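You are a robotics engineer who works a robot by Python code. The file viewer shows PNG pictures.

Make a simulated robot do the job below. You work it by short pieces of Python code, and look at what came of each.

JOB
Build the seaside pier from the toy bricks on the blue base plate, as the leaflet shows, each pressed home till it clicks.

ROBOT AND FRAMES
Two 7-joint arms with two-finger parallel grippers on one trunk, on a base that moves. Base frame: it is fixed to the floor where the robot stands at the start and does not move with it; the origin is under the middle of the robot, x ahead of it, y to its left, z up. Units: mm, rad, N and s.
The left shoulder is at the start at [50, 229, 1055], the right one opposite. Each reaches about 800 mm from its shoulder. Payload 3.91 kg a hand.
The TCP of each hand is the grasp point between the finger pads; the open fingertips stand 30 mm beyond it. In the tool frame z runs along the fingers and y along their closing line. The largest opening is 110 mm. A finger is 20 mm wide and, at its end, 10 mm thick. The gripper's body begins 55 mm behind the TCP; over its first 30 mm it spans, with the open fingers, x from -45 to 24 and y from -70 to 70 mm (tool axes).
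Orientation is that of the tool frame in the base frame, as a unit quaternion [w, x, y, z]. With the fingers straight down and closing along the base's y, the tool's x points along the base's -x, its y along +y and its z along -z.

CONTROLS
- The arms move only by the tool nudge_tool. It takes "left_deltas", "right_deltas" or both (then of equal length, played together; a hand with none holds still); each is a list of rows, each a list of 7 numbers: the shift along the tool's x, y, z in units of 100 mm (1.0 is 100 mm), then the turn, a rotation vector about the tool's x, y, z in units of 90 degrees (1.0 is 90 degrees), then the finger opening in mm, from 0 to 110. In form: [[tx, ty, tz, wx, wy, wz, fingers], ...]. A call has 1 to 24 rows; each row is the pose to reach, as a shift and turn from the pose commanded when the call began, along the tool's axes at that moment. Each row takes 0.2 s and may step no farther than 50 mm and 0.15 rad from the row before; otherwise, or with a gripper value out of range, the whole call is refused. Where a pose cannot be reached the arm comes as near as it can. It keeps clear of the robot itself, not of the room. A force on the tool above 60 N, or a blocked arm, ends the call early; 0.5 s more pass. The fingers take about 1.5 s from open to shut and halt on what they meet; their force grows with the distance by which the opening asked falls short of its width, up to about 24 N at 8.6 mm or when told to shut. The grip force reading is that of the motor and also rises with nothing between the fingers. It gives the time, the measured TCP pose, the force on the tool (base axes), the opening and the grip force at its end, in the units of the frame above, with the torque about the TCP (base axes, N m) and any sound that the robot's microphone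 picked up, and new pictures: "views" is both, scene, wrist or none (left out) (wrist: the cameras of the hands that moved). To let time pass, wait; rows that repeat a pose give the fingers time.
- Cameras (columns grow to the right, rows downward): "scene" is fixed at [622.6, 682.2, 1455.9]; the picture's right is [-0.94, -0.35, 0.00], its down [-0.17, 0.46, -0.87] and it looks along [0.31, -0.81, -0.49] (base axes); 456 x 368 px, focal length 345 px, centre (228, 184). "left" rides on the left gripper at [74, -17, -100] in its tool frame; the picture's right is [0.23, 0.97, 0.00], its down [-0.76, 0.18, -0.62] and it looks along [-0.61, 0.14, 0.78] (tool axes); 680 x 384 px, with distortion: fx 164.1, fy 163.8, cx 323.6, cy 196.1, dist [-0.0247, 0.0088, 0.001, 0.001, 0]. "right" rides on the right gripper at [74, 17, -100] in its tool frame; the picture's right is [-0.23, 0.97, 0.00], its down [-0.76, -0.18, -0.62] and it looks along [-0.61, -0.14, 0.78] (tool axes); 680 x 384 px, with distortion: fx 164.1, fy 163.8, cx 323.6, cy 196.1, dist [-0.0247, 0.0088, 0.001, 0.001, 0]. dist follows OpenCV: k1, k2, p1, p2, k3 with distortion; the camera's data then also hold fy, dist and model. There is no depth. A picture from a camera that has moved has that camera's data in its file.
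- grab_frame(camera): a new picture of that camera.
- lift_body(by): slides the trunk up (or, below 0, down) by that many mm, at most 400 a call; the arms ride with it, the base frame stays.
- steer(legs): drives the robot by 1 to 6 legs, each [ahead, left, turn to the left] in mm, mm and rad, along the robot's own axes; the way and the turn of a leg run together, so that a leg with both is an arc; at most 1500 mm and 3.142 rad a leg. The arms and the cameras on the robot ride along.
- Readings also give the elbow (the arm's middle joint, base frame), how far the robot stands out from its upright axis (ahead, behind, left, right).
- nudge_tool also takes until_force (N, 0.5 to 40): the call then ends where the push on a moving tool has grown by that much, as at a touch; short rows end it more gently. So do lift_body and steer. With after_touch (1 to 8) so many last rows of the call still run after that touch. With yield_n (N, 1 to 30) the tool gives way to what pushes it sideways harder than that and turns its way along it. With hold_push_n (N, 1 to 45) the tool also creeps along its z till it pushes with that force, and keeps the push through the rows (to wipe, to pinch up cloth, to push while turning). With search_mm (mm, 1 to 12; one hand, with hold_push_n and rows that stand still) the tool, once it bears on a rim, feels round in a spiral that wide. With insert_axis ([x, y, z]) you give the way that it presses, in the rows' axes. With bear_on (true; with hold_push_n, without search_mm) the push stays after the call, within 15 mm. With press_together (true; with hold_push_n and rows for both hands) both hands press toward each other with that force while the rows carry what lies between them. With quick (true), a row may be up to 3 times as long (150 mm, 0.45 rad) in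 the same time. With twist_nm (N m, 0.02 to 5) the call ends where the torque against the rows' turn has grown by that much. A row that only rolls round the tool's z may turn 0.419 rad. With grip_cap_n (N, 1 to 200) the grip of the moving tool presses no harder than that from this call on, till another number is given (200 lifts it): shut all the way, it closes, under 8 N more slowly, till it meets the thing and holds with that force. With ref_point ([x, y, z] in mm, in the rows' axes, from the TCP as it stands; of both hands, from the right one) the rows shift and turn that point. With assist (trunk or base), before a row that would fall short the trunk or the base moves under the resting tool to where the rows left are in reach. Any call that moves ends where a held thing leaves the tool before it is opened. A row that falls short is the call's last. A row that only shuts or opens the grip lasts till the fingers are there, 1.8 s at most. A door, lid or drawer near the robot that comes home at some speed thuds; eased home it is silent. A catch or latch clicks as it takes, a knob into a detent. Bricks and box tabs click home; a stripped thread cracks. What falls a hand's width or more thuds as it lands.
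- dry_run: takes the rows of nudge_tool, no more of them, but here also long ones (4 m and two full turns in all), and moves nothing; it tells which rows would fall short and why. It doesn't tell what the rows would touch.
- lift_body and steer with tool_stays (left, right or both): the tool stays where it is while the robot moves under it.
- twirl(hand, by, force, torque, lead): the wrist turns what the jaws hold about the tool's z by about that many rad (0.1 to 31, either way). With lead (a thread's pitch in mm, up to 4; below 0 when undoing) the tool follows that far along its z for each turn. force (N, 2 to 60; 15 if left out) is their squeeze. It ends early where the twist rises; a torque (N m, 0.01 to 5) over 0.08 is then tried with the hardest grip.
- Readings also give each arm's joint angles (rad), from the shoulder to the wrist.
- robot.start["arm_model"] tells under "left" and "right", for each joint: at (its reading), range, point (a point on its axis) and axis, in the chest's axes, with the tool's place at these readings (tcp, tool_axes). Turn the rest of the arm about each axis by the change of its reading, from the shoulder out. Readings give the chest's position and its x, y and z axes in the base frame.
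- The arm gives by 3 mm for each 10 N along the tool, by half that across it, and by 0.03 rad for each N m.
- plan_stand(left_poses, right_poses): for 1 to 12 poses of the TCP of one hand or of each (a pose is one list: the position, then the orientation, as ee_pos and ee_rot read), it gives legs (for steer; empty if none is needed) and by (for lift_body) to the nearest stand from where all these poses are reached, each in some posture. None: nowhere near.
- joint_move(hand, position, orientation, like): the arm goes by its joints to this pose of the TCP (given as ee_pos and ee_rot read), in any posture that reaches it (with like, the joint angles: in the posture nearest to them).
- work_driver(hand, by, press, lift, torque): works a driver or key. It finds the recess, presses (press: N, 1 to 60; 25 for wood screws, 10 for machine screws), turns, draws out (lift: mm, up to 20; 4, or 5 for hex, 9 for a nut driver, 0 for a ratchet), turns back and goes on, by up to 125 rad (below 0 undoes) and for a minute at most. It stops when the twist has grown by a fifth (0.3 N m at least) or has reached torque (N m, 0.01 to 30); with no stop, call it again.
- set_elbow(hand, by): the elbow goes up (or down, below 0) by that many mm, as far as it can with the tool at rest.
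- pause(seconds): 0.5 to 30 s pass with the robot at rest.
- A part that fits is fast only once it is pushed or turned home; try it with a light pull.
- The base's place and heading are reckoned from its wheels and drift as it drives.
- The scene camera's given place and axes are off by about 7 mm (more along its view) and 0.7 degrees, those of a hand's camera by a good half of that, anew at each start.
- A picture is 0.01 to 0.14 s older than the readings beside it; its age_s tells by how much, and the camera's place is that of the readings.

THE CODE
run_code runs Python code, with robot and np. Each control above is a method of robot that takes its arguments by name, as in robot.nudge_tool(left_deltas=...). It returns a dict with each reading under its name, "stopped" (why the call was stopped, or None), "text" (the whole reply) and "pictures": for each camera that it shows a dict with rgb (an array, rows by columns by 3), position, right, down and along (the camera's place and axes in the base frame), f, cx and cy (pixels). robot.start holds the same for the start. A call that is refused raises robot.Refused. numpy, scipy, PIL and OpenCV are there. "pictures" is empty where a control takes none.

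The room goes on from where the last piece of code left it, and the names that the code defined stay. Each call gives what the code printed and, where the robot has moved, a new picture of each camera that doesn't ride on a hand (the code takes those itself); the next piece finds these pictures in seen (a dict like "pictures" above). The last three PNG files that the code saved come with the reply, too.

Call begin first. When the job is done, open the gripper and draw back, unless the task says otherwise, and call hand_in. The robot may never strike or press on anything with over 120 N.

Request:
begin()

```text
The code runs in /workdir/runs/start0.
time_s: 0.0
left_ee_pos: [488.4, 267.1, 1082.7]
left_ee_rot: [0.0, 0.0, 1.0, 0.0]
left_contact_force: [-0.5, -0.1, -0.1]
left_torque: [0.0, -0.01, -0.01]
left_grip_width: 109.9
left_grasp_force: 0.1
left_joint angles: [1.925, 0.763, -1.407, 1.41, 1.778, -2.011, 0.716]
left_elbow: [272.1, 427.9, 1141.5]
right_ee_pos: [313.6, -475.5, 1016.7]
right_ee_rot: [-0.001, 0.0, 1.0, 0.0]
right_contact_force: [-0.5, 0.3, 0.5]
right_torque: [0.0, -0.02, 0.02]
right_grip_width: 110.0
right_grasp_force: 0.1
right_joint angles: [0.412, 2.012, -0.241, 1.883, 2.018, -1.632, 0.183]
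right_elbow: [16.6, -509.4, 1180.7]
trunk travel left (down, up): [-275.0, 228.0]
robot x, y, heading: [0.5, 0.4, 0.004]
stands out: [536.0, 295.0, 495.0, 576.0]
chest position: [0.3, 0.0, 1055.3]
chest axes: [[1.0, 0.0, 0.0], [0.0, 1.0, 0.0], [0.0, 0.0, 1.0]]
at 0 s; pictures: scene
```

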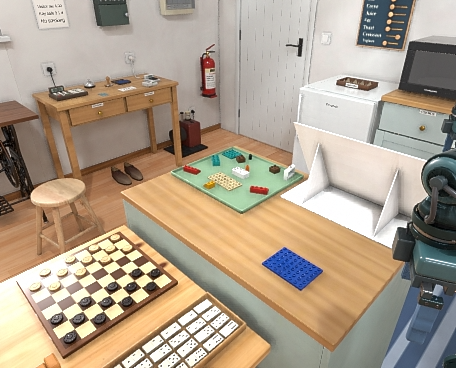

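```python
from PIL import Image
import json
print(robot.start.keys())
for k,v in robot.start.items():
    if k not in('pictures','text'): print(k, v)
def save(im,name,s=1):
    I=Image.fromarray(np.asarray(im).astype(np.uint8))
    if s!=1: I=I.resize((int(I.width*s),int(I.height*s)),Image.LANCZOS)
    I.save(name)
L=robot.grab_frame(camera='left'); R=robot.grab_frame(camera='right')
print(L['text'])
print({k:v for k,v in L['pictures']['left'].items() if k!='rgb'})
save(L['pictures']['left']['rgb'],'l.png',2); save(R['pictures']['right']['rgb'],'r.png',2)
save(robot.start['pictures']['scene']['rgb'],'s.png',3)
```

```text
dict_keys(['stopped', 'text', 'time_s', 'left_ee_pos', 'left_ee_rot', 'left_contact_force', 'left_torque', 'left_grip_width', 'left_grasp_force', 'left_joint angles', 'left_elbow', 'right_ee_pos', 'right_ee_rot', 'right_contact_force', 'right_torque', 'right_grip_width', 'right_grasp_force', 'right_joint angles', 'right_elbow', 'trunk travel left (down, up)', 'robot x, y, heading', 'stands out', 'chest position', 'chest axes', 'pictures', 'arm_model'])
stopped None
time_s 0.0
left_ee_pos [488.4, 267.1, 1082.7]
left_ee_rot [0.0, 0.0, 1.0, 0.0]
left_contact_force [-0.5, -0.1, -0.1]
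left_torque [0.0, -0.01, -0.01]
left_grip_width 109.9
left_grasp_force 0.1
left_joint angles [1.925, 0.763, -1.407, 1.41, 1.778, -2.011, 0.716]
left_elbow [272.1, 427.9, 1141.5]
right_ee_pos [313.6, -475.5, 1016.7]
right_ee_rot [-0.001, 0.0, 1.0, 0.0]
right_contact_force [-0.5, 0.3, 0.5]
right_torque [0.0, -0.02, 0.02]
right_grip_width 110.0
right_grasp_force 0.1
right_joint angles [0.412, 2.012, -0.241, 1.883, 2.018, -1.632, 0.183]
right_elbow [16.6, -509.4, 1180.7]
trunk travel left (down, up) [-275.0, 228.0]
robot x, y, heading [0.5, 0.4, 0.004]
stands out [536.0, 295.0, 495.0, 576.0]
chest position [0.3, 0.0, 1055.3]
chest axes [[1.0, 0.0, 0.0], [0.0, 1.0, 0.0], [0.0, 0.0, 1.0]]
arm_model {'left': {'at': [1.9258, 0.76323, -1.40674, 1.41075, 1.77779, -2.0101, 0.71611], 'range': [[-1.15192, 2.96706], [-0.40143, 2.56563], [-2.56563, 2.56563], [0.03491, 2.51327], [-2.86234, 2.86234], [-2.00713, 2.00713], [-3.00197, 3.00197]], 'point': [[50.0, 164.6, 0.0], [50.0, 229.0, 0.0], [113.0, 293.3, 23.4], [271.7, 429.0, 85.7], [348.8, 388.0, 130.2], [488.2, 266.9, 216.9], [488.2, 266.8, 161.9]], 'axis': [[0.0, -1.0, 0.0], [-0.3476, 0.0, 0.9377], [-0.6776, -0.6913, -0.2511], [0.4488, -0.118, -0.8858], [-0.6832, 0.5937, -0.4252], [-0.656, -0.7547, 0.0003], [0.0002, 0.0002, 1.0]], 'slides': [False, False, False, False, False, False, False], 'tcp': [488.1, 266.8, 26.9], 'tool_axes': [[-1.0, -0.0006, 0.0002], [-0.0006, 1.0, -0.0002], [-0.0002, -0.0002, -1.0]]}, 'right': {'at': [0.41225, 2.01219, -0.24103, 1.88373, 2.0176, -1.63223, 0.18291], 'range': [[-1.15192, 2.96706], [-0.40143, 2.56563], [-2.56563, 2.56563], [0.03491, 2.51327], [-2.86234, 2.86234], [-2.00713, 2.00713], [-3.00197, 3.00197]], 'point': [[50.0, -164.6, 0.0], [50.0, -229.0, 0.0], [34.1, -313.1, 36.4], [16.5, -511.3, 125.2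], [113.4, -511.8, 139.7], [313.7, -474.8, 152.2], [313.7, -474.8, 97.2]], 'axis': [[0.0, -1.0, 0.0], [-0.9162, 0.0, -0.4007], [-0.1712, -0.9042, 0.3914], [-0.1331, 0.4148, 0.9001], [0.9815, 0.1813, 0.0615], [0.1817, -0.9834, 0.0001], [0.0002, 0.0, -1.0]], 'slides': [False, False, False, False, False, False, False], 'tcp': [313.7, -474.8, -37.8], 'tool_axes': [[-1.0, 0.0003, -0.0002], [0.0003, 1.0, 0.0], [0.0002, 0.0, -1.0]]}}
taken
{'position': array([ 414.2,  248.4, 1183.2]), 'right': array([-2.295e-01,  9.733e-01, -2.000e-04]), 'down': array([0.7611, 0.1795, 0.6233]), 'along': array([ 0.6067,  0.1429, -0.782 ]), 'f': 164.1, 'cx': 323.6, 'cy': 196.1, 'fy': 163.8, 'dist': array([-0.0247,  0.0088,  0.001 ,  0.001 ,  0.    ]), 'model': 'radial', 'age_s': 0.119}
at 0 s; pictures: l.png, r.png, s.png
```

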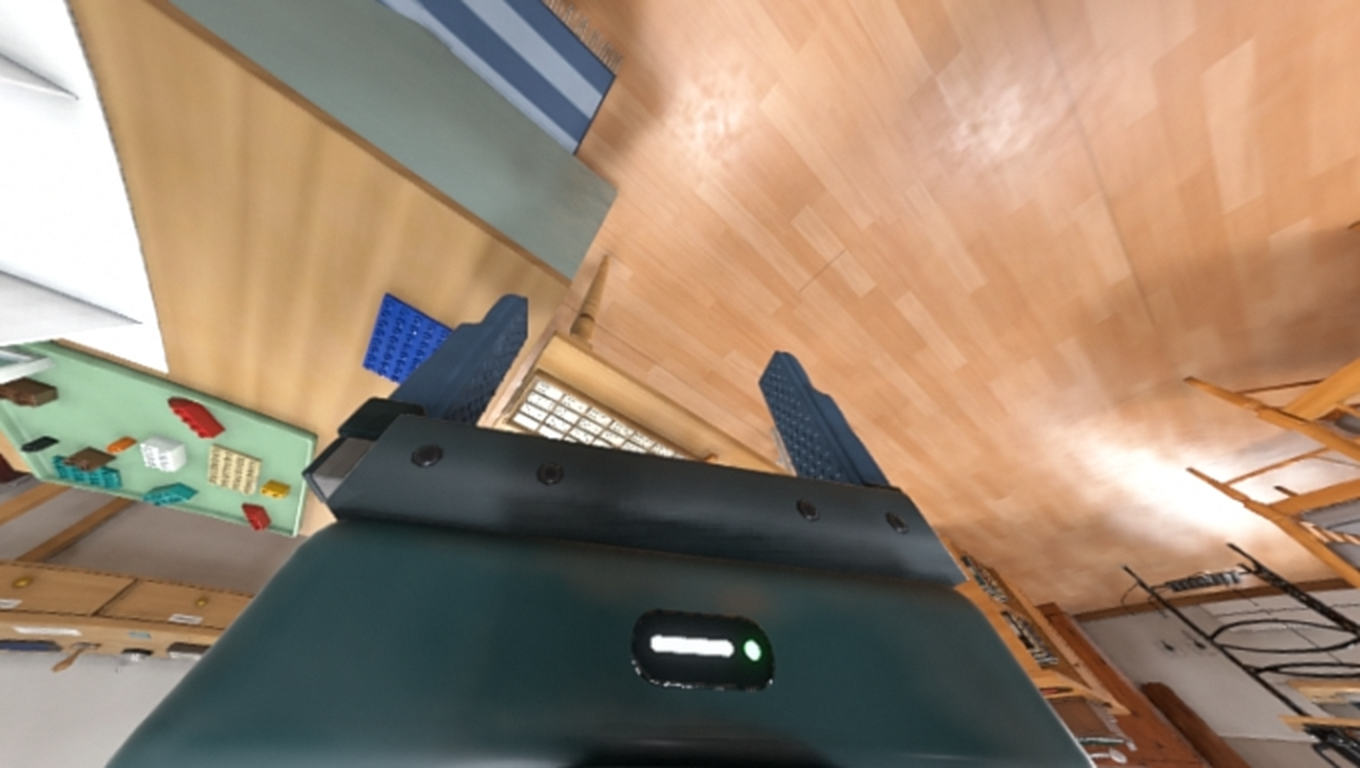

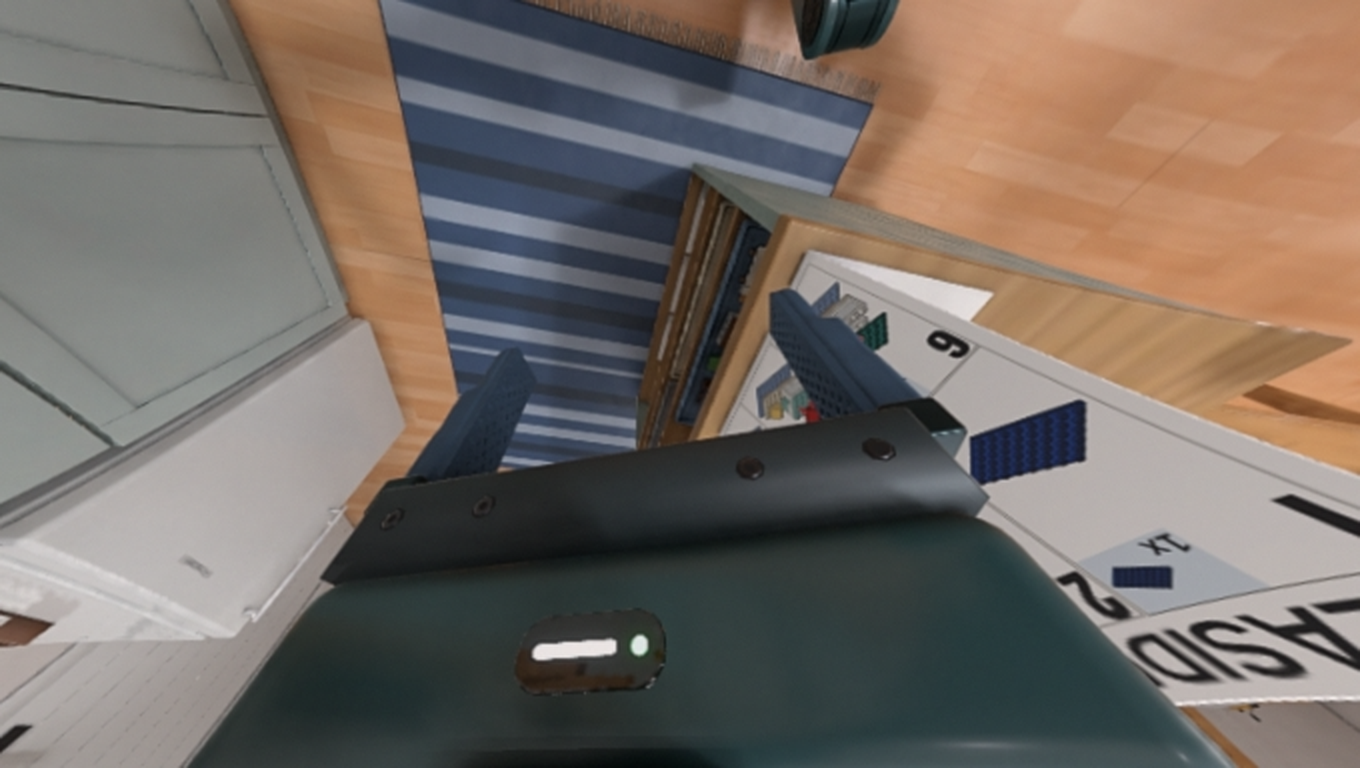

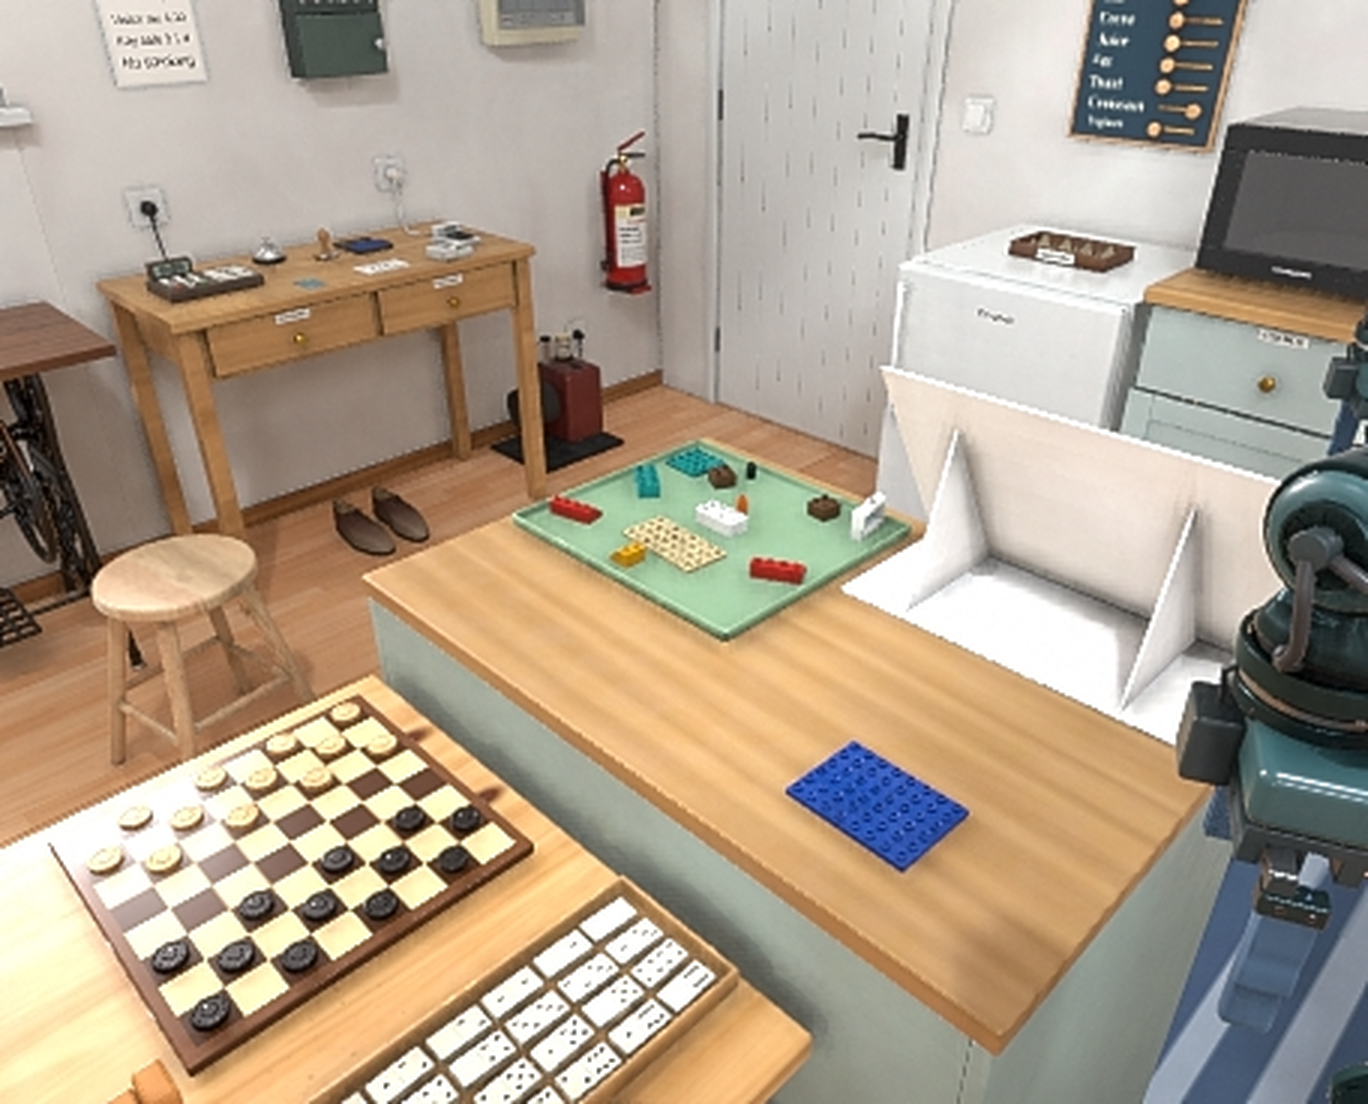

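```python
import cv2
from scipy.spatial.transform import Rotation as Rot
def camR(p): return np.stack([p['right'],p['down'],p['along']],axis=1).astype(float)
def Kd(p):
    K=np.array([[p['f'],0,p['cx']],[0,p.get('fy',p['f']),p['cy']],[0,0,1.]])
    d=np.array(p.get('dist',np.zeros(5)),float)
    return K,d
def ray(p,uv):
    K,d=Kd(p)
    n=cv2.undistortPointsIter(np.array(uv,float).reshape(-1,1,2),K,d,None,None,(cv2.TERM_CRITERIA_COUNT|cv2.TERM_CRITERIA_EPS,50,1e-9)).reshape(-1,2)
    v=np.c_[n,np.ones(len(n))]@camR(p).T
    v/=np.linalg.norm(v,axis=1)[:,None]
    return v if np.ndim(uv)>1 else v[0]
def proj(p,X):
    K,d=Kd(p)
    Xc=(np.atleast_2d(np.array(X,float))-np.array(p['position']))@camR(p)
    uv,_=cv2.projectPoints(Xc.reshape(-1,1,3),np.zeros(3),np.zeros(3),K,d)
    uv=uv.reshape(-1,2)
    return uv if np.ndim(X)>1 else uv[0]
def onz(p,uv,z):
    v=ray(p,uv); o=np.array(p['position'],float)
    if v.ndim==1: return o+v*(z-o[2])/v[2]
    return o+v*((z-o[2])/v[:,2])[:,None]
def tri(obs):
    A=np.zeros((3,3));b=np.zeros(3)
    for p,uv in obs:
        v=ray(p,uv);M=np.eye(3)-np.outer(v,v);A+=M;b+=M@np.array(p['position'])
    X=np.linalg.solve(A,b)
    return X,[round(float(np.linalg.norm(np.cross(X-np.array(p['position']),ray(p,uv)))),1) for p,uv in obs]
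np.set_printoptions(precision=2,suppress=True,linewidth=160)
S0=robot.start['pictures']['scene']; L0=L['pictures']['left']; R0=R['pictures']['right']
print({k:v for k,v in S0.items() if k!='rgb'})
def s3(u,v): return (u/3-0.33,v/3-0.33)
def s2(u,v): return (u/2-0.25,v/2-0.25)
print('plate', tri([(S0,s3(968,812)),(L0,s2(387,294))]))
print('plate', tri([(S0,s3(853,742)),(L0,s2(363,365))]))
print('tray corner', tri([(S0,s3(725,636)),(L0,s2(315,435))]))
print('tray corner', tri([(S0,s3(514,517)),(L0,s2(298,535))]))
print('stand corner', tri([(S0,s3(842,589)),(L0,s2(168,372))]))
print('table corner', tri([(S0,s3(1002,1035)),(L0,s2(572,281))]))
```

```text
{'position': array([ 622.6,  682.2, 1455.9]), 'right': array([-0.94, -0.35,  0.  ]), 'down': array([-0.17,  0.46, -0.87]), 'along': array([ 0.31, -0.81, -0.49]), 'f': 345.3, 'cx': 228.0, 'cy': 184.0, 'age_s': 0.12}
plate (array([627.85, -19.2 , 822.47]), [8.0, 8.0])
plate (array([741.89, -76.23, 822.23]), [7.0, 7.0])
tray corner (array([ 910.42, -197.12,  822.72]), [8.7, 8.7])
tray corner (array([1245.66, -338.99,  837.07]), [8.5, 8.5])
stand corner (array([ 817.27, -345.75,  819.51]), [7.0, 7.0])
table corner (array([571.91, 187.88, 818.2 ]), [12.7, 12.7])
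at 0 s; pictures: none, as the robot has not moved
```

```python
for n,uv in dict(c1=(1002,1035),c2=(363,577),c3=(700,437),c4=(1215,785),st1=(842,589),st2=(1176,745),tr1=(725,636),tr2=(514,517),tr3=(925,525),p1=(968,812),p2=(853,742),p3=(787,793),p4=(904,868)).items():
    print(n,onz(S0,s3(*uv),820))
print('R')
for n,uv in dict(c=(783,215),lf=(808,252),st=(993,293),c1=(1350,340)).items():
    print(n,onz(R0,s2(*uv),820))
print('L')
for n,uv in dict(c=(572,281),lf=(168,372),p1=(387,294),p2=(363,365)).items():
    print(n,onz(L0,s2(*uv),820))
print('leaflet top', tri([(S0,s3(884,368)),(R0,s2(1180,706))]))
for z in (950,1000,1050): print(z,onz(S0,s3(884,368),z),onz(S0,s3(1300,470),z))
```

```text
c1 [581.24 178.64 820.  ]
c2 [1363.72 -181.49  820.  ]
c3 [1131.66 -726.99  820.  ]
c4 [ 429.2 -146.   820. ]
st1 [ 819.14 -358.29  820.  ]
st2 [ 460.1  -192.99  820.  ]
tr1 [ 916.15 -215.87  820.  ]
tr2 [1270.6  -384.21  820.  ]
tr3 [ 754.42 -555.43  820.  ]
p1 [631.44 -32.88 820.  ]
p2 [745.35 -89.53 820.  ]
p3 [784.59  -0.25 820.  ]
p4 [671.59  50.99 820.  ]
R
c [ 315.39 -360.78  820.  ]
lf [ 350.17 -338.94  820.  ]
st [ 427.54 -165.08  820.  ]
c1 [561.71 175.02 820.  ]
L
c [559.74 195.7  820.  ]
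lf [ 810.08 -331.87  820.  ]
p1 [622.67 -12.28 820.  ]
p2 [737.12 -69.4  820.  ]
leaflet top (array([ 739.64, -118.4 , 1116.5 ]), [60.9, 60.9])
950 [ 864.47 -774.24  950.  ] [ 343.22 -594.12  950.  ]
1000 [ 840.56 -630.3  1000.  ] [ 370.84 -467.98 1000.  ]
1050 [ 816.66 -486.35 1050.  ] [ 398.45 -341.84 1050.  ]
at 0 s; pictures: none, as the robot has not moved
```

```python
th=np.radians(-24.8); U=np.array([np.cos(th),np.sin(th),0]); V=np.array([-np.sin(th),np.cos(th),0]); Z=np.array([0,0,1.])
def uv(X): X=np.array(X); return np.array([X@U,X@V,X[2]])
def W(u,v,z): return u*U+v*V+z*Z
for n,q in dict(cab1=(349,310),cab2=(232,0),fr1=(368,322),fr2=(404,425),rug1=(876,103),rug2=(380,0),rug3=(457,392),tbl=(694,165),wheel=(812,58),wheel2=(885,35)).items():
    X=onz(R0,s2(*q),0); print(n,X,uv(X))
for n,q in dict(t1=(617,189),rug=(616,75),leg=(606,257)).items():
    X=onz(L0,s2(*q),0); print(n,X,uv(X))
for n,q in dict(stool1=(117,762),stool2=(312,705),shoes=(370,555),desk=(540,497),door=(715,403),door2=(880,458)).items():
    X=onz(S0,s3(*q),0); print(n,X,uv(X))
for z in (820,850,900):
  for n,q in dict(fr=(900,265),fr2=(1135,305),cab=(1148,290)).items():
    X=onz(S0,s3(*q),z); print(n,X,uv(X))
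```

```text
cab1 [  477.5  -1642.18     0.  ] [ 1122.28 -1290.45     0.  ]
cab2 [ -194.37 -1306.9      0.  ] [  371.74 -1267.9      0.  ]
fr1 [  535.2  -1609.23     0.  ] [ 1160.84 -1236.33     0.  ]
fr2 [ 1035.26 -1843.11     0.  ] [ 1712.88 -1238.89     0.  ]
rug1 [307.82 131.37   0.  ] [224.33 248.37   0.  ]
rug2 [-130.23 -989.01    0.  ] [ 296.62 -952.43    0.  ]
rug3 [  914.07 -1473.85     0.  ] [1447.98 -954.52    0.  ]
tbl [ 335.16 -345.1     0.  ] [ 449.  -172.7    0. ]
wheel [184.88 -35.88   0.  ] [182.88  44.98   0.  ]
wheel2 [184.73 127.16   0.  ] [114.36 192.92   0.  ]
t1 [565.56 185.63   0.  ] [435.54 405.73   0.  ]
rug [310.21 137.33   0.  ] [224.   254.78   0.  ]
leg [776.44 184.31   0.  ] [627.53 492.99   0.  ]
stool1 [2340.48 -470.7     0.  ] [2322.08  554.43    0.  ]
stool2 [2081.84 -776.52    0.  ] [2215.56  168.33    0.  ]
shoes [ 2375.4  -1405.44     0.  ] [2745.84 -279.46    0.  ]
desk [ 2096.47 -1910.22     0.  ] [2704.37 -854.69    0.  ]
door [ 1848.25 -2877.89    -0.  ] [ 2884.94 -1837.24    -0.  ]
door2 [ 1149.64 -2590.7      0.  ] [ 2130.29 -1869.56     0.  ]
fr [ 1039.91 -1917.59   820.  ] [ 1748.34 -1304.55   820.  ]
fr2 [  496.85 -1748.83   820.  ] [ 1184.57 -1379.14   820.  ]
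cab [  469.21 -1888.81   820.  ] [ 1218.2  -1517.81   820.  ]
fr [ 1020.22 -1794.94   850.  ] [ 1679.02 -1201.47   850.  ]
fr2 [  502.78 -1634.14   850.  ] [ 1141.85 -1272.54   850.  ]
cab [  476.45 -1767.52   850.  ] [ 1173.9  -1404.66   850.  ]
fr [  987.41 -1590.52   900.  ] [ 1563.49 -1029.67   900.  ]
fr2 [  512.67 -1442.99   900.  ] [ 1070.65 -1094.87   900.  ]
cab [  488.51 -1565.36   900.  ] [ 1100.05 -1216.09   900.  ]
at 0 s; pictures: none, as the robot has not moved
```

```python
ST=dict(robot.start)
def upd(r):
    for k,v in r.items():
        if k not in('pictures',): ST[k]=v
    return r
def q2R(q): return Rot.from_quat([q[1],q[2],q[3],q[0]]).as_matrix()
def R2q(M):
    q=Rot.from_matrix(M).as_quat(); return [float(q[3]),float(q[0]),float(q[1]),float(q[2])]
def pose(h): return np.array(ST[h+'_ee_pos'],float), q2R(ST[h+'_ee_rot'])
GR={'left':110.,'right':110.}
def rows_to(h,p,M,g=None,step=40,astep=0.12,n=None):
    p0,M0=pose(h)
    d=M0.T@(np.array(p,float)-p0); w=Rot.from_matrix(M0.T@M).as_rotvec()
    if n is None: n=int(max(1,np.ceil(np.linalg.norm(d)/step),np.ceil(np.linalg.norm(w)/astep)))
    g=GR[h] if g is None else g
    return [[*map(float,d*i/n/100),*map(float,w*i/n/(np.pi/2)),float(g)] for i in range(1,n+1)]
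def brief(r,hs=('left','right')):
    t=r['text']
    keys=set(k for k in ST.keys())
    extra=[l for l in t.split('\n') if l.split(':')[0] not in keys]
    if r.get('stopped') or extra: print('  >>',r.get('stopped'),extra)
def goto(h,p,M=None,g=None,step=40,astep=0.12,verbose=True,**kw):
    if M is None: M=pose(h)[1]
    for it in range(4):
        rows=rows_to(h,p,M,g,step,astep)
        if g is not None: GR[h]=float(g)
        part=rows[:24]
        r=upd(robot.nudge_tool(**{h+'_deltas':part},**kw)); brief(r)
        if len(rows)<=24 or r['stopped']: break
    p1,M1=pose(h)
    if verbose: print(h,'at',p1,'err',p1-np.array(p),'rot err',np.round(np.degrees(np.linalg.norm(Rot.from_matrix(M1.T@M).as_rotvec())),2),'F',ST[h+'_contact_force'],'w',ST[h+'_grip_width'])
    return r
def dry(h,p,M):
    r=robot.dry_run(**{h+'_deltas':rows_to(h,p,M,n=12)}); return r['text']
def Rz(a): return Rot.from_rotvec([0,0,a]).as_matrix()
DOWN=np.array([[-1.,0,0],[0,1,0],[0,0,-1]])
def down(yaw): return Rz(yaw)@DOWN
def base(): return np.array(ST['robot x, y, heading'],float)
def rob(x,y,z):
    b=base(); return Rz(b[2])@np.array([x,y,z],float)+np.array([b[0],b[1],0])
def grab(h): return robot.grab_frame(camera=h)['pictures'][h]
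r=upd(robot.lift_body(by=170)); print(r['text'])
print(dry('right',rob(330,-260,1230),down(0)))
print(dry('left',rob(330,260,1230),down(0)))
```

```text
time_s: 2.6
left_ee_pos: [489.1, 265.9, 1250.7]
left_ee_rot: [0.0, 0.0, 1.0, 0.0]
left_contact_force: [0.3, 0.0, 0.7]
left_torque: [0.0, -0.05, -0.03]
left_grip_width: 109.9
left_grasp_force: 0.1
left_joint angles: [1.925, 0.764, -1.408, 1.412, 1.778, -2.009, 0.717]
left_elbow: [272.2, 429.7, 1310.2]
right_ee_pos: [314.2, -474.2, 1186.9]
right_ee_rot: [-0.001, 0.0, 1.0, 0.0]
right_contact_force: [-0.1, -1.2, 0.2]
right_torque: [0.01, -0.01, 0.01]
right_grip_width: 110.0
right_grasp_force: 0.1
right_joint angles: [0.414, 2.011, -0.243, 1.885, 2.016, -1.632, 0.185]
right_elbow: [14.5, -510.1, 1346.1]
trunk travel left (down, up): [-445.0, 58.0]
robot x, y, heading: [0.5, 0.4, 0.004]
stands out: [536.0, 295.0, 496.0, 576.0]
chest position: [0.7, 0.7, 1225.3]
chest axes: [[1.0, 0.0, -0.0002], [0.0, 1.0, 0.0], [0.0002, 0.0, 1.0]]
every row is in reach
every row is in reach
at 3 s; pictures: scene
```

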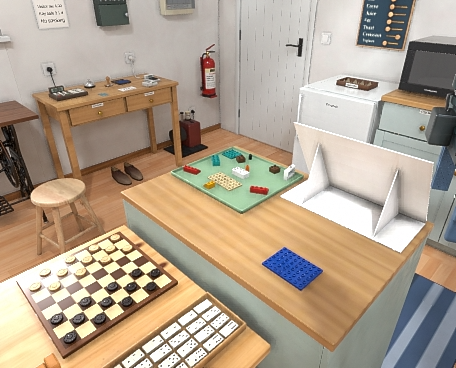

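```python
S1=seen['scene']
goto('right',rob(314,-420,1230),down(0))
a=grab('right')
goto('right',rob(314,-420,1230),down(-1.6))
b=grab('right')
goto('left',rob(400,330,1250),down(1.6))
c=grab('left')
save(a['rgb'],'a.png',2);save(b['rgb'],'b.png',2);save(c['rgb'],'c.png',2)
print(ST['stands out'])
```

```text
right at [ 313.5 -419.6 1228.8] err [-2.68 -1.26 -1.2 ] rot err 0.16 F [0.1, 0.8, -0.3] w 110.0
right at [ 318.7 -418.2 1231.8] err [2.52 0.14 1.8 ] rot err 0.37 F [0.6, 0.4, 0.2] w 110.0
left at [ 396.8  331.  1248.9] err [-2.38 -1.   -1.1 ] rot err 0.46 F [-0.3, 0.8, 0.3] w 109.9
[468.0, 295.0, 562.0, 534.0]
at 10 s; pictures: scene, a.png, b.png, c.png
```

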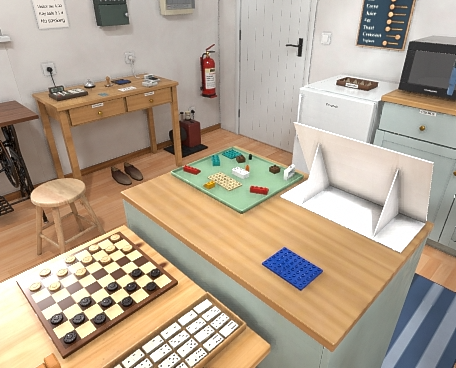

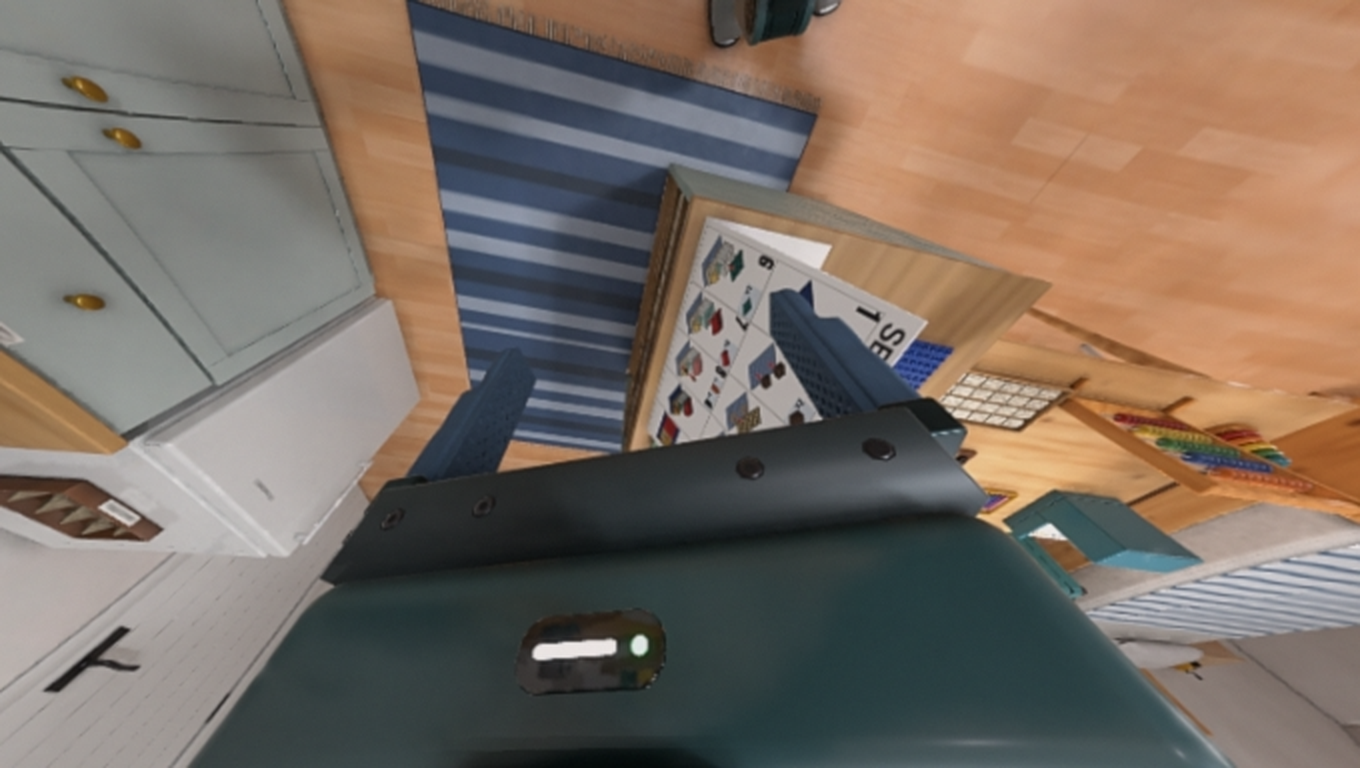

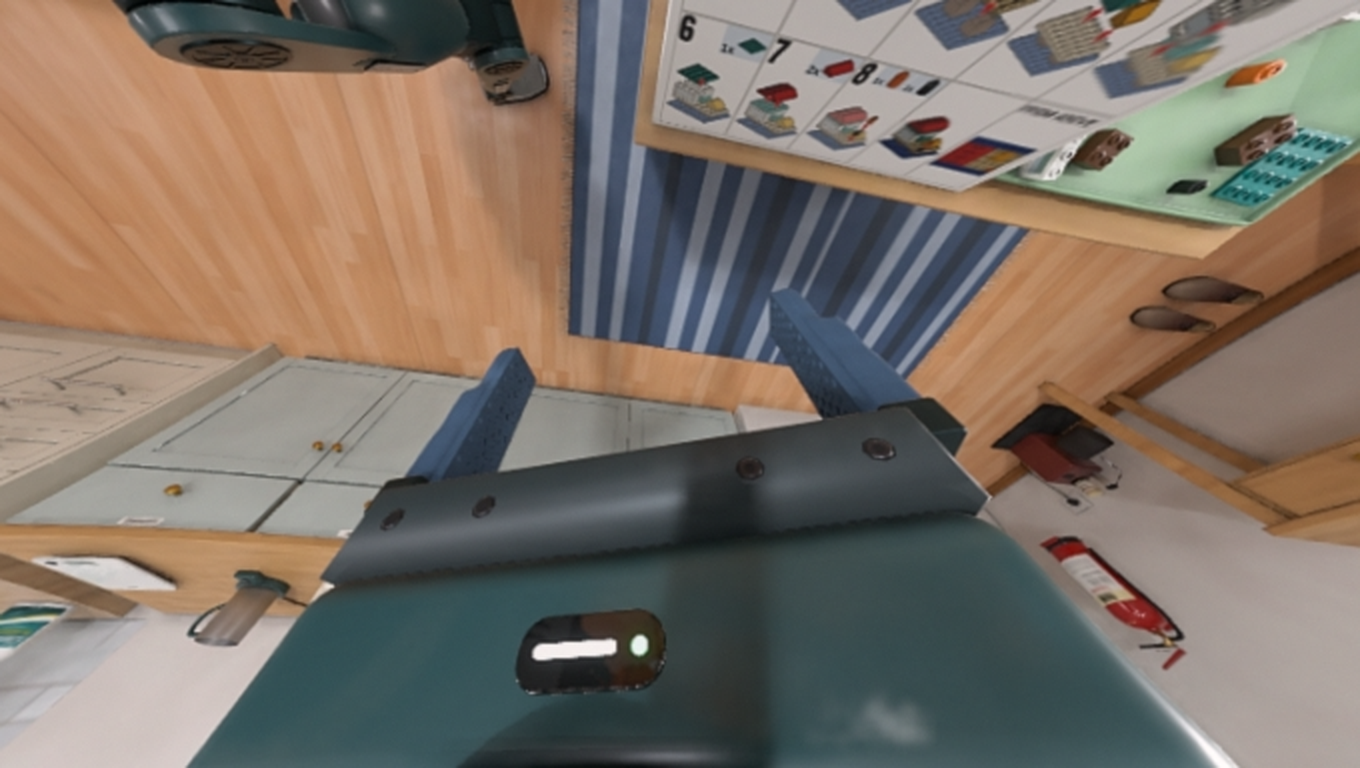

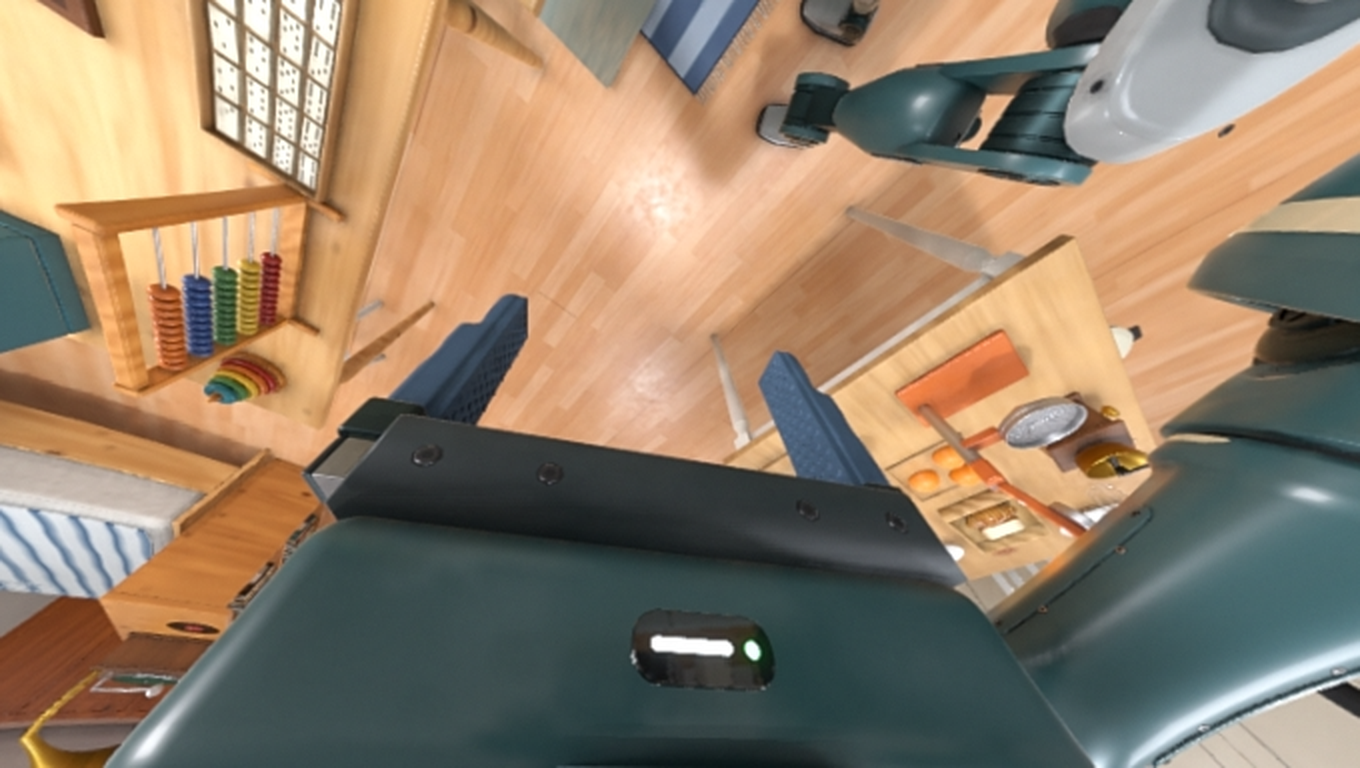

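```python
for n,q in dict(leg1=(850,211),leg2=(714,337),wheelL=(758,125),wheelR=(830,42),tb=(608,86),chessleg=(540,66)).items():
    X=onz(c,s2(*q),0); print(n,X,uv(X))
for n,q in dict(cor=(1072,236),e=(730,458),e2=(1150,450)).items():
    X=onz(c,s2(*q),760); print(n,X,uv(X))
for n,q in dict(cab=(275,345),cab2=(737,408),wall=(0,320),wheel=(548,92),wheel2=(492,106)).items():
    X=onz(b,s2(*q),0); print(n,X,uv(X))
for n,q in dict(c1=(637,143),c2=(1205,257)).items():
    X=onz(b,s2(*q),820); print(n,X,uv(X))
```

```text
leg1 [-353.28  277.73    0.  ] [-437.2   103.93    0.  ]
leg2 [-70.34 899.77   0.  ] [-441.26  787.29    0.  ]
wheelL [ 86.45 142.16   0.  ] [ 18.85 165.32   0.  ]
wheelR [-26.39 -80.58   0.  ] [  9.84 -84.21   0.  ]
tb [569.74 176.24   0.  ] [443.27 398.97   0.  ]
chessleg [773.28 184.89   0.  ] [624.41 492.19   0.  ]
cor [-301.03  202.02  760.  ] [-358.01   57.12  760.  ]
e [ 18.48 876.76 760.  ] [-350.98  803.66  760.  ]
e2 [-1045.81   549.21   760.  ] [-1179.73    59.89   760.  ]
cab [-1553.7   -635.26     0.  ] [-1143.96 -1228.37     0.  ]
cab2 [  508.22 -1603.73     0.  ] [ 1134.03 -1242.65     0.  ]
wall [-2501.9   -261.07     0.  ] [-2161.66 -1286.42     0.  ]
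wheel [  77.68 -167.02    0.  ] [ 140.57 -119.04    0.  ]
wheel2 [-103.42 -151.07    0.  ] [ -30.51 -180.51    0.  ]
c1 [ 324.8  -349.32  820.  ] [ 441.37 -180.87  820.  ]
c2 [1109.23 -704.68  820.  ] [1302.52 -174.42  820.  ]
at 10 s; pictures: none, as the robot has not moved
```

```python
goto('right',rob(330,-260,1240),down(0))
goto('left',rob(330,260,1240),down(0))
print(ST['stands out'])
def drive_to(u,v,head=None,**kw):
    b=base(); d=W(u,v,0)[:2]-b[:2]; dl=Rz(-b[2])[:2,:2]@d
    legs=[]
    if np.linalg.norm(dl)>1: legs.append([float(dl[0]),float(dl[1]),0.])
    if head is not None:
        a=(head-b[2]+np.pi)%(2*np.pi)-np.pi
        if abs(a)>0.003: legs.append([0.,0.,float(a)])
    r=upd(robot.steer(legs=legs,**kw)); brief(r)
    b=base(); print('base',uv([b[0],b[1],0])[:2],np.degrees(b[2]-th),ST['stands out'])
    return r
HU=th; HV=th+np.pi/2
drive_to(60,-700,HV)
drive_to(675,-700,HV)
a=grab('right');c=grab('left')
save(a['rgb'],'a.png',2);save(c['rgb'],'c.png',2)
```

```text
right at [ 331.  -257.3 1240.3] err [-0.54  0.98  0.3 ] rot err 0.46 F [-0.5, 0.7, 0.0] w 110.0
left at [ 330.1  263.  1240.1] err [0.64 1.28 0.1 ] rot err 0.47 F [0.1, -0.2, -0.2] w 109.9
[380.0, 295.0, 559.0, 526.0]
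base [  58.43 -699.83] 90.11718864491384 [380.0, 295.0, 559.0, 525.0]
base [ 669.79 -701.44] 90.63285066053159 [380.0, 295.0, 559.0, 526.0]
at 31 s; pictures: scene, a.png, c.png
```

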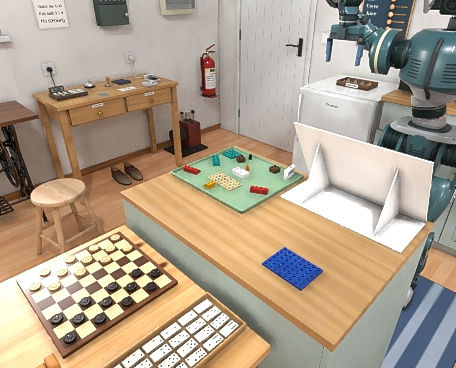

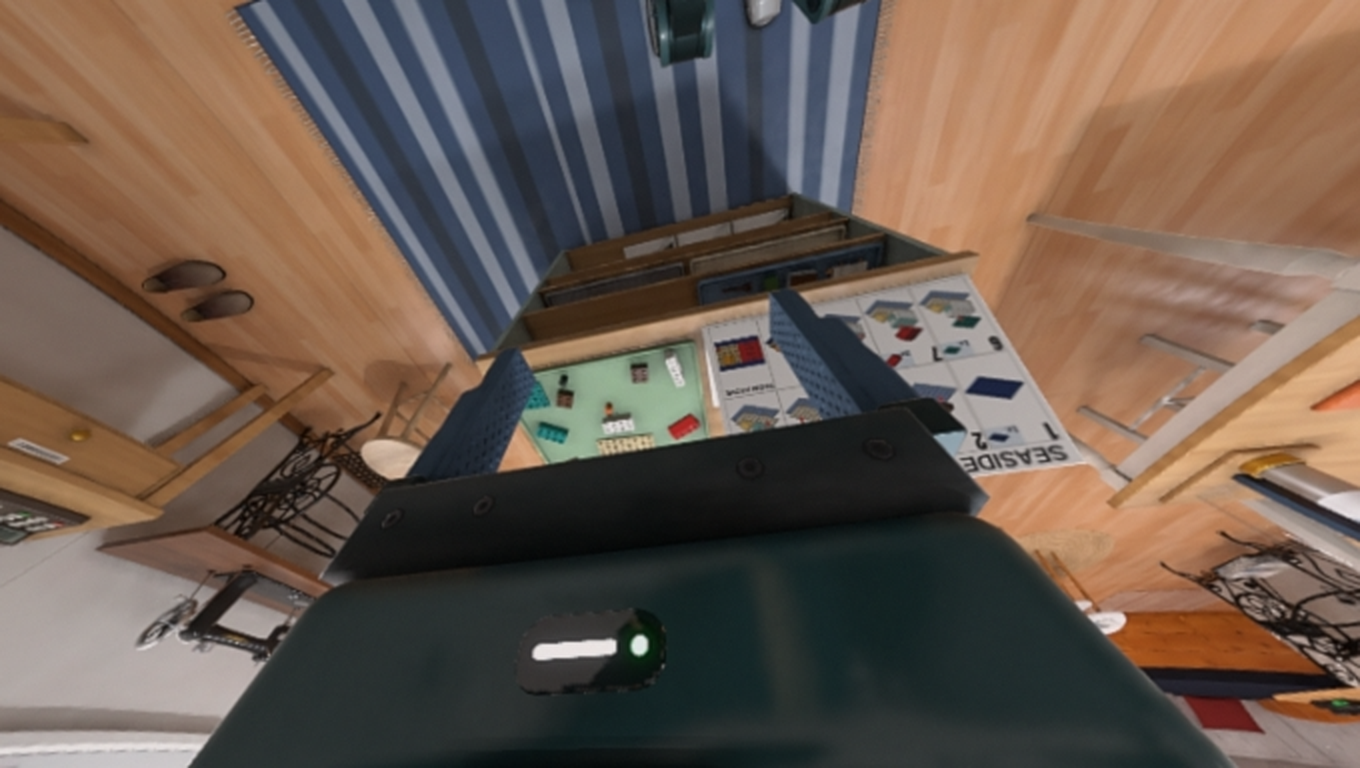

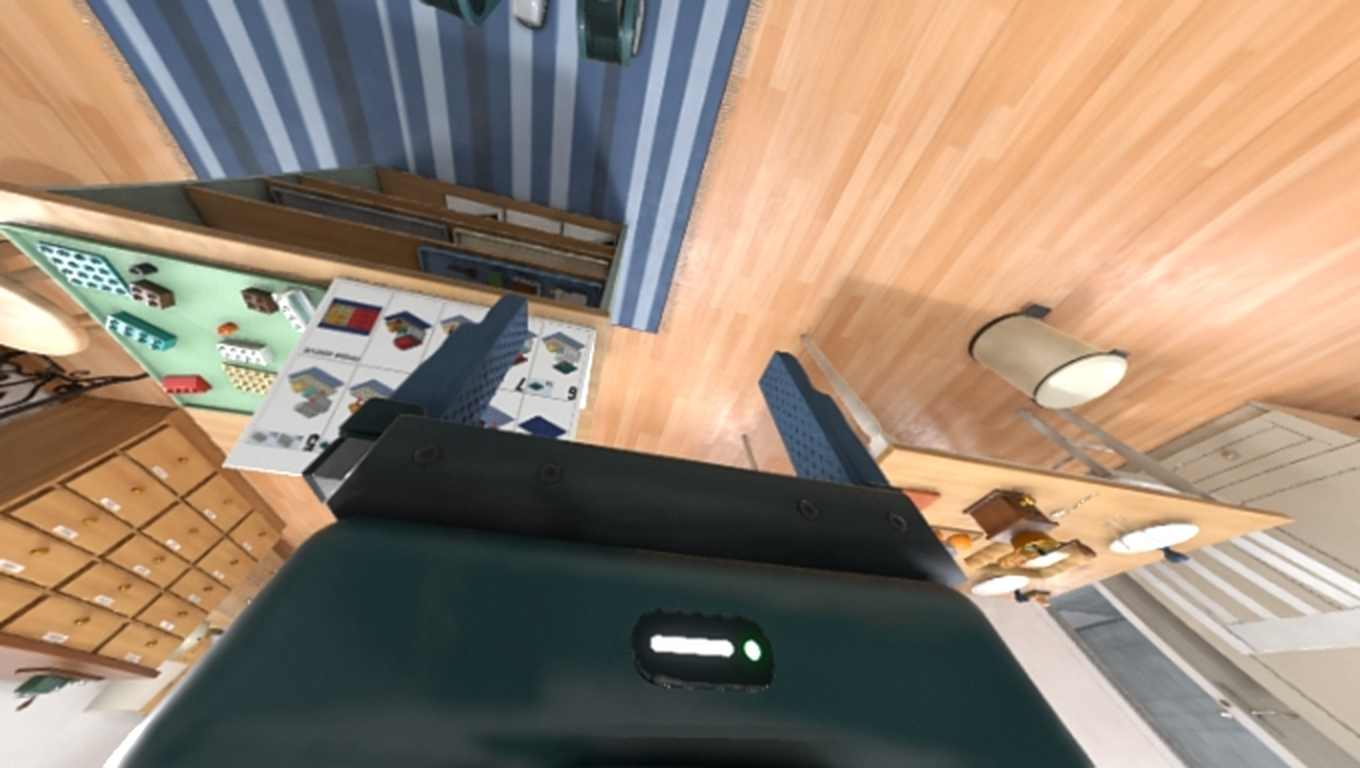

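```python
X,e=tri([(a,s2(703,327)),(c,s2(333,279))]); print(uv(X),e)
X,e=tri([(a,s2(968,276)),(c,s2(591,329))]); print(uv(X),e)
for z in (1060,1080,1100): print(uv(onz(a,s2(1083,463),z)),uv(onz(c,s2(223,465),z)))
def tiltR(yaw,t):  # fingers lean forward (along yaw) by t
    return Rz(yaw)@Rot.from_rotvec([0,-t,0]).as_matrix()@DOWN
M=tiltR(HV,np.radians(45)); print(M[:,2],uv(M[:,2]))
CAM={'left':np.array([74,-17,-100.]),'right':np.array([74,17,-100.])}
nrm=-V*np.cos(np.radians(30))+Z*np.sin(np.radians(30))
ctr=W(675,-80,955)
campos=ctr+nrm*270
tcp=campos-M@CAM['left']; print(uv(tcp))
print(dry('left',tcp,M))
```

```text
[ 870.9  -152.61  818.3 ] [2.5, 2.5]
[ 452.58 -160.78  826.14] [0.0, 0.0]
[ 416.2    20.45 1060.  ] [ 896.4    28.28 1060.  ]
[ 451.34  -12.17 1080.  ] [ 862.57   -5.38 1080.  ]
[ 486.48  -44.79 1100.  ] [ 828.74  -39.03 1100.  ]
[ 0.3   0.64 -0.71] [ 0.    0.71 -0.71]
[ 658.   -190.79 1071.62]
every row is in reach
at 31 s; pictures: scene
```

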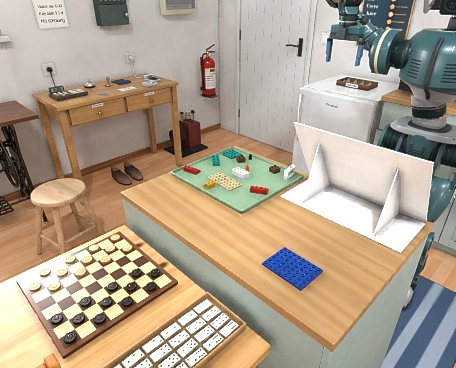

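```python
LO=W(451,-12,1079); ex=W(420,7.5,0); ex/=np.linalg.norm(ex); ey=W(451,-160,822)-LO; ey-=ex*(ex@ey); ey/=np.linalg.norm(ey); nrm=np.cross(ey,ex); print(uv(nrm))
def rect(p,O,ex,ey,x0,x1,y0,y1,s,interp=cv2.INTER_CUBIC):
    xs=np.arange(x0,x1,1/s); ys=np.arange(y0,y1,1/s)
    X=O+xs[None,:,None]*ex+ys[:,None,None]*ey
    Xc=(X-np.array(p['position']))@camR(p)
    K,d=Kd(p); zc=np.maximum(Xc[...,2],1e-3); x=Xc[...,0]/zc; y=Xc[...,1]/zc; r2=x*x+y*y
    k=1+d[0]*r2+d[1]*r2*r2+d[4]*r2**3
    xd=x*k+2*d[2]*x*y+d[3]*(r2+2*x*x); yd=y*k+d[2]*(r2+2*y*y)+2*d[3]*x*y
    return cv2.remap(np.asarray(p['rgb']),(K[0,0]*xd+K[0,2]).astype(np.float32),(K[1,1]*yd+K[1,2]).astype(np.float32),interp)
M=tiltR(HV,np.radians(55))
campos=LO+ex*210+ey*148+nrm*260
goto('left',campos-M@CAM['left'],M)
c=grab('left'); save(c['rgb'],'c.png',2)
save(rect(c,LO,ex,ey,-20,440,-20,320,3),'r.png')
```

```text
[ 0.02 -0.87  0.5 ]
left at [ 512.4 -440.6 1082.9] err [-0.26 -2.11 -0.84] rot err 0.33 F [0.4, -0.1, -0.1] w 109.9
at 34 s; pictures: scene, c.png, r.png
```

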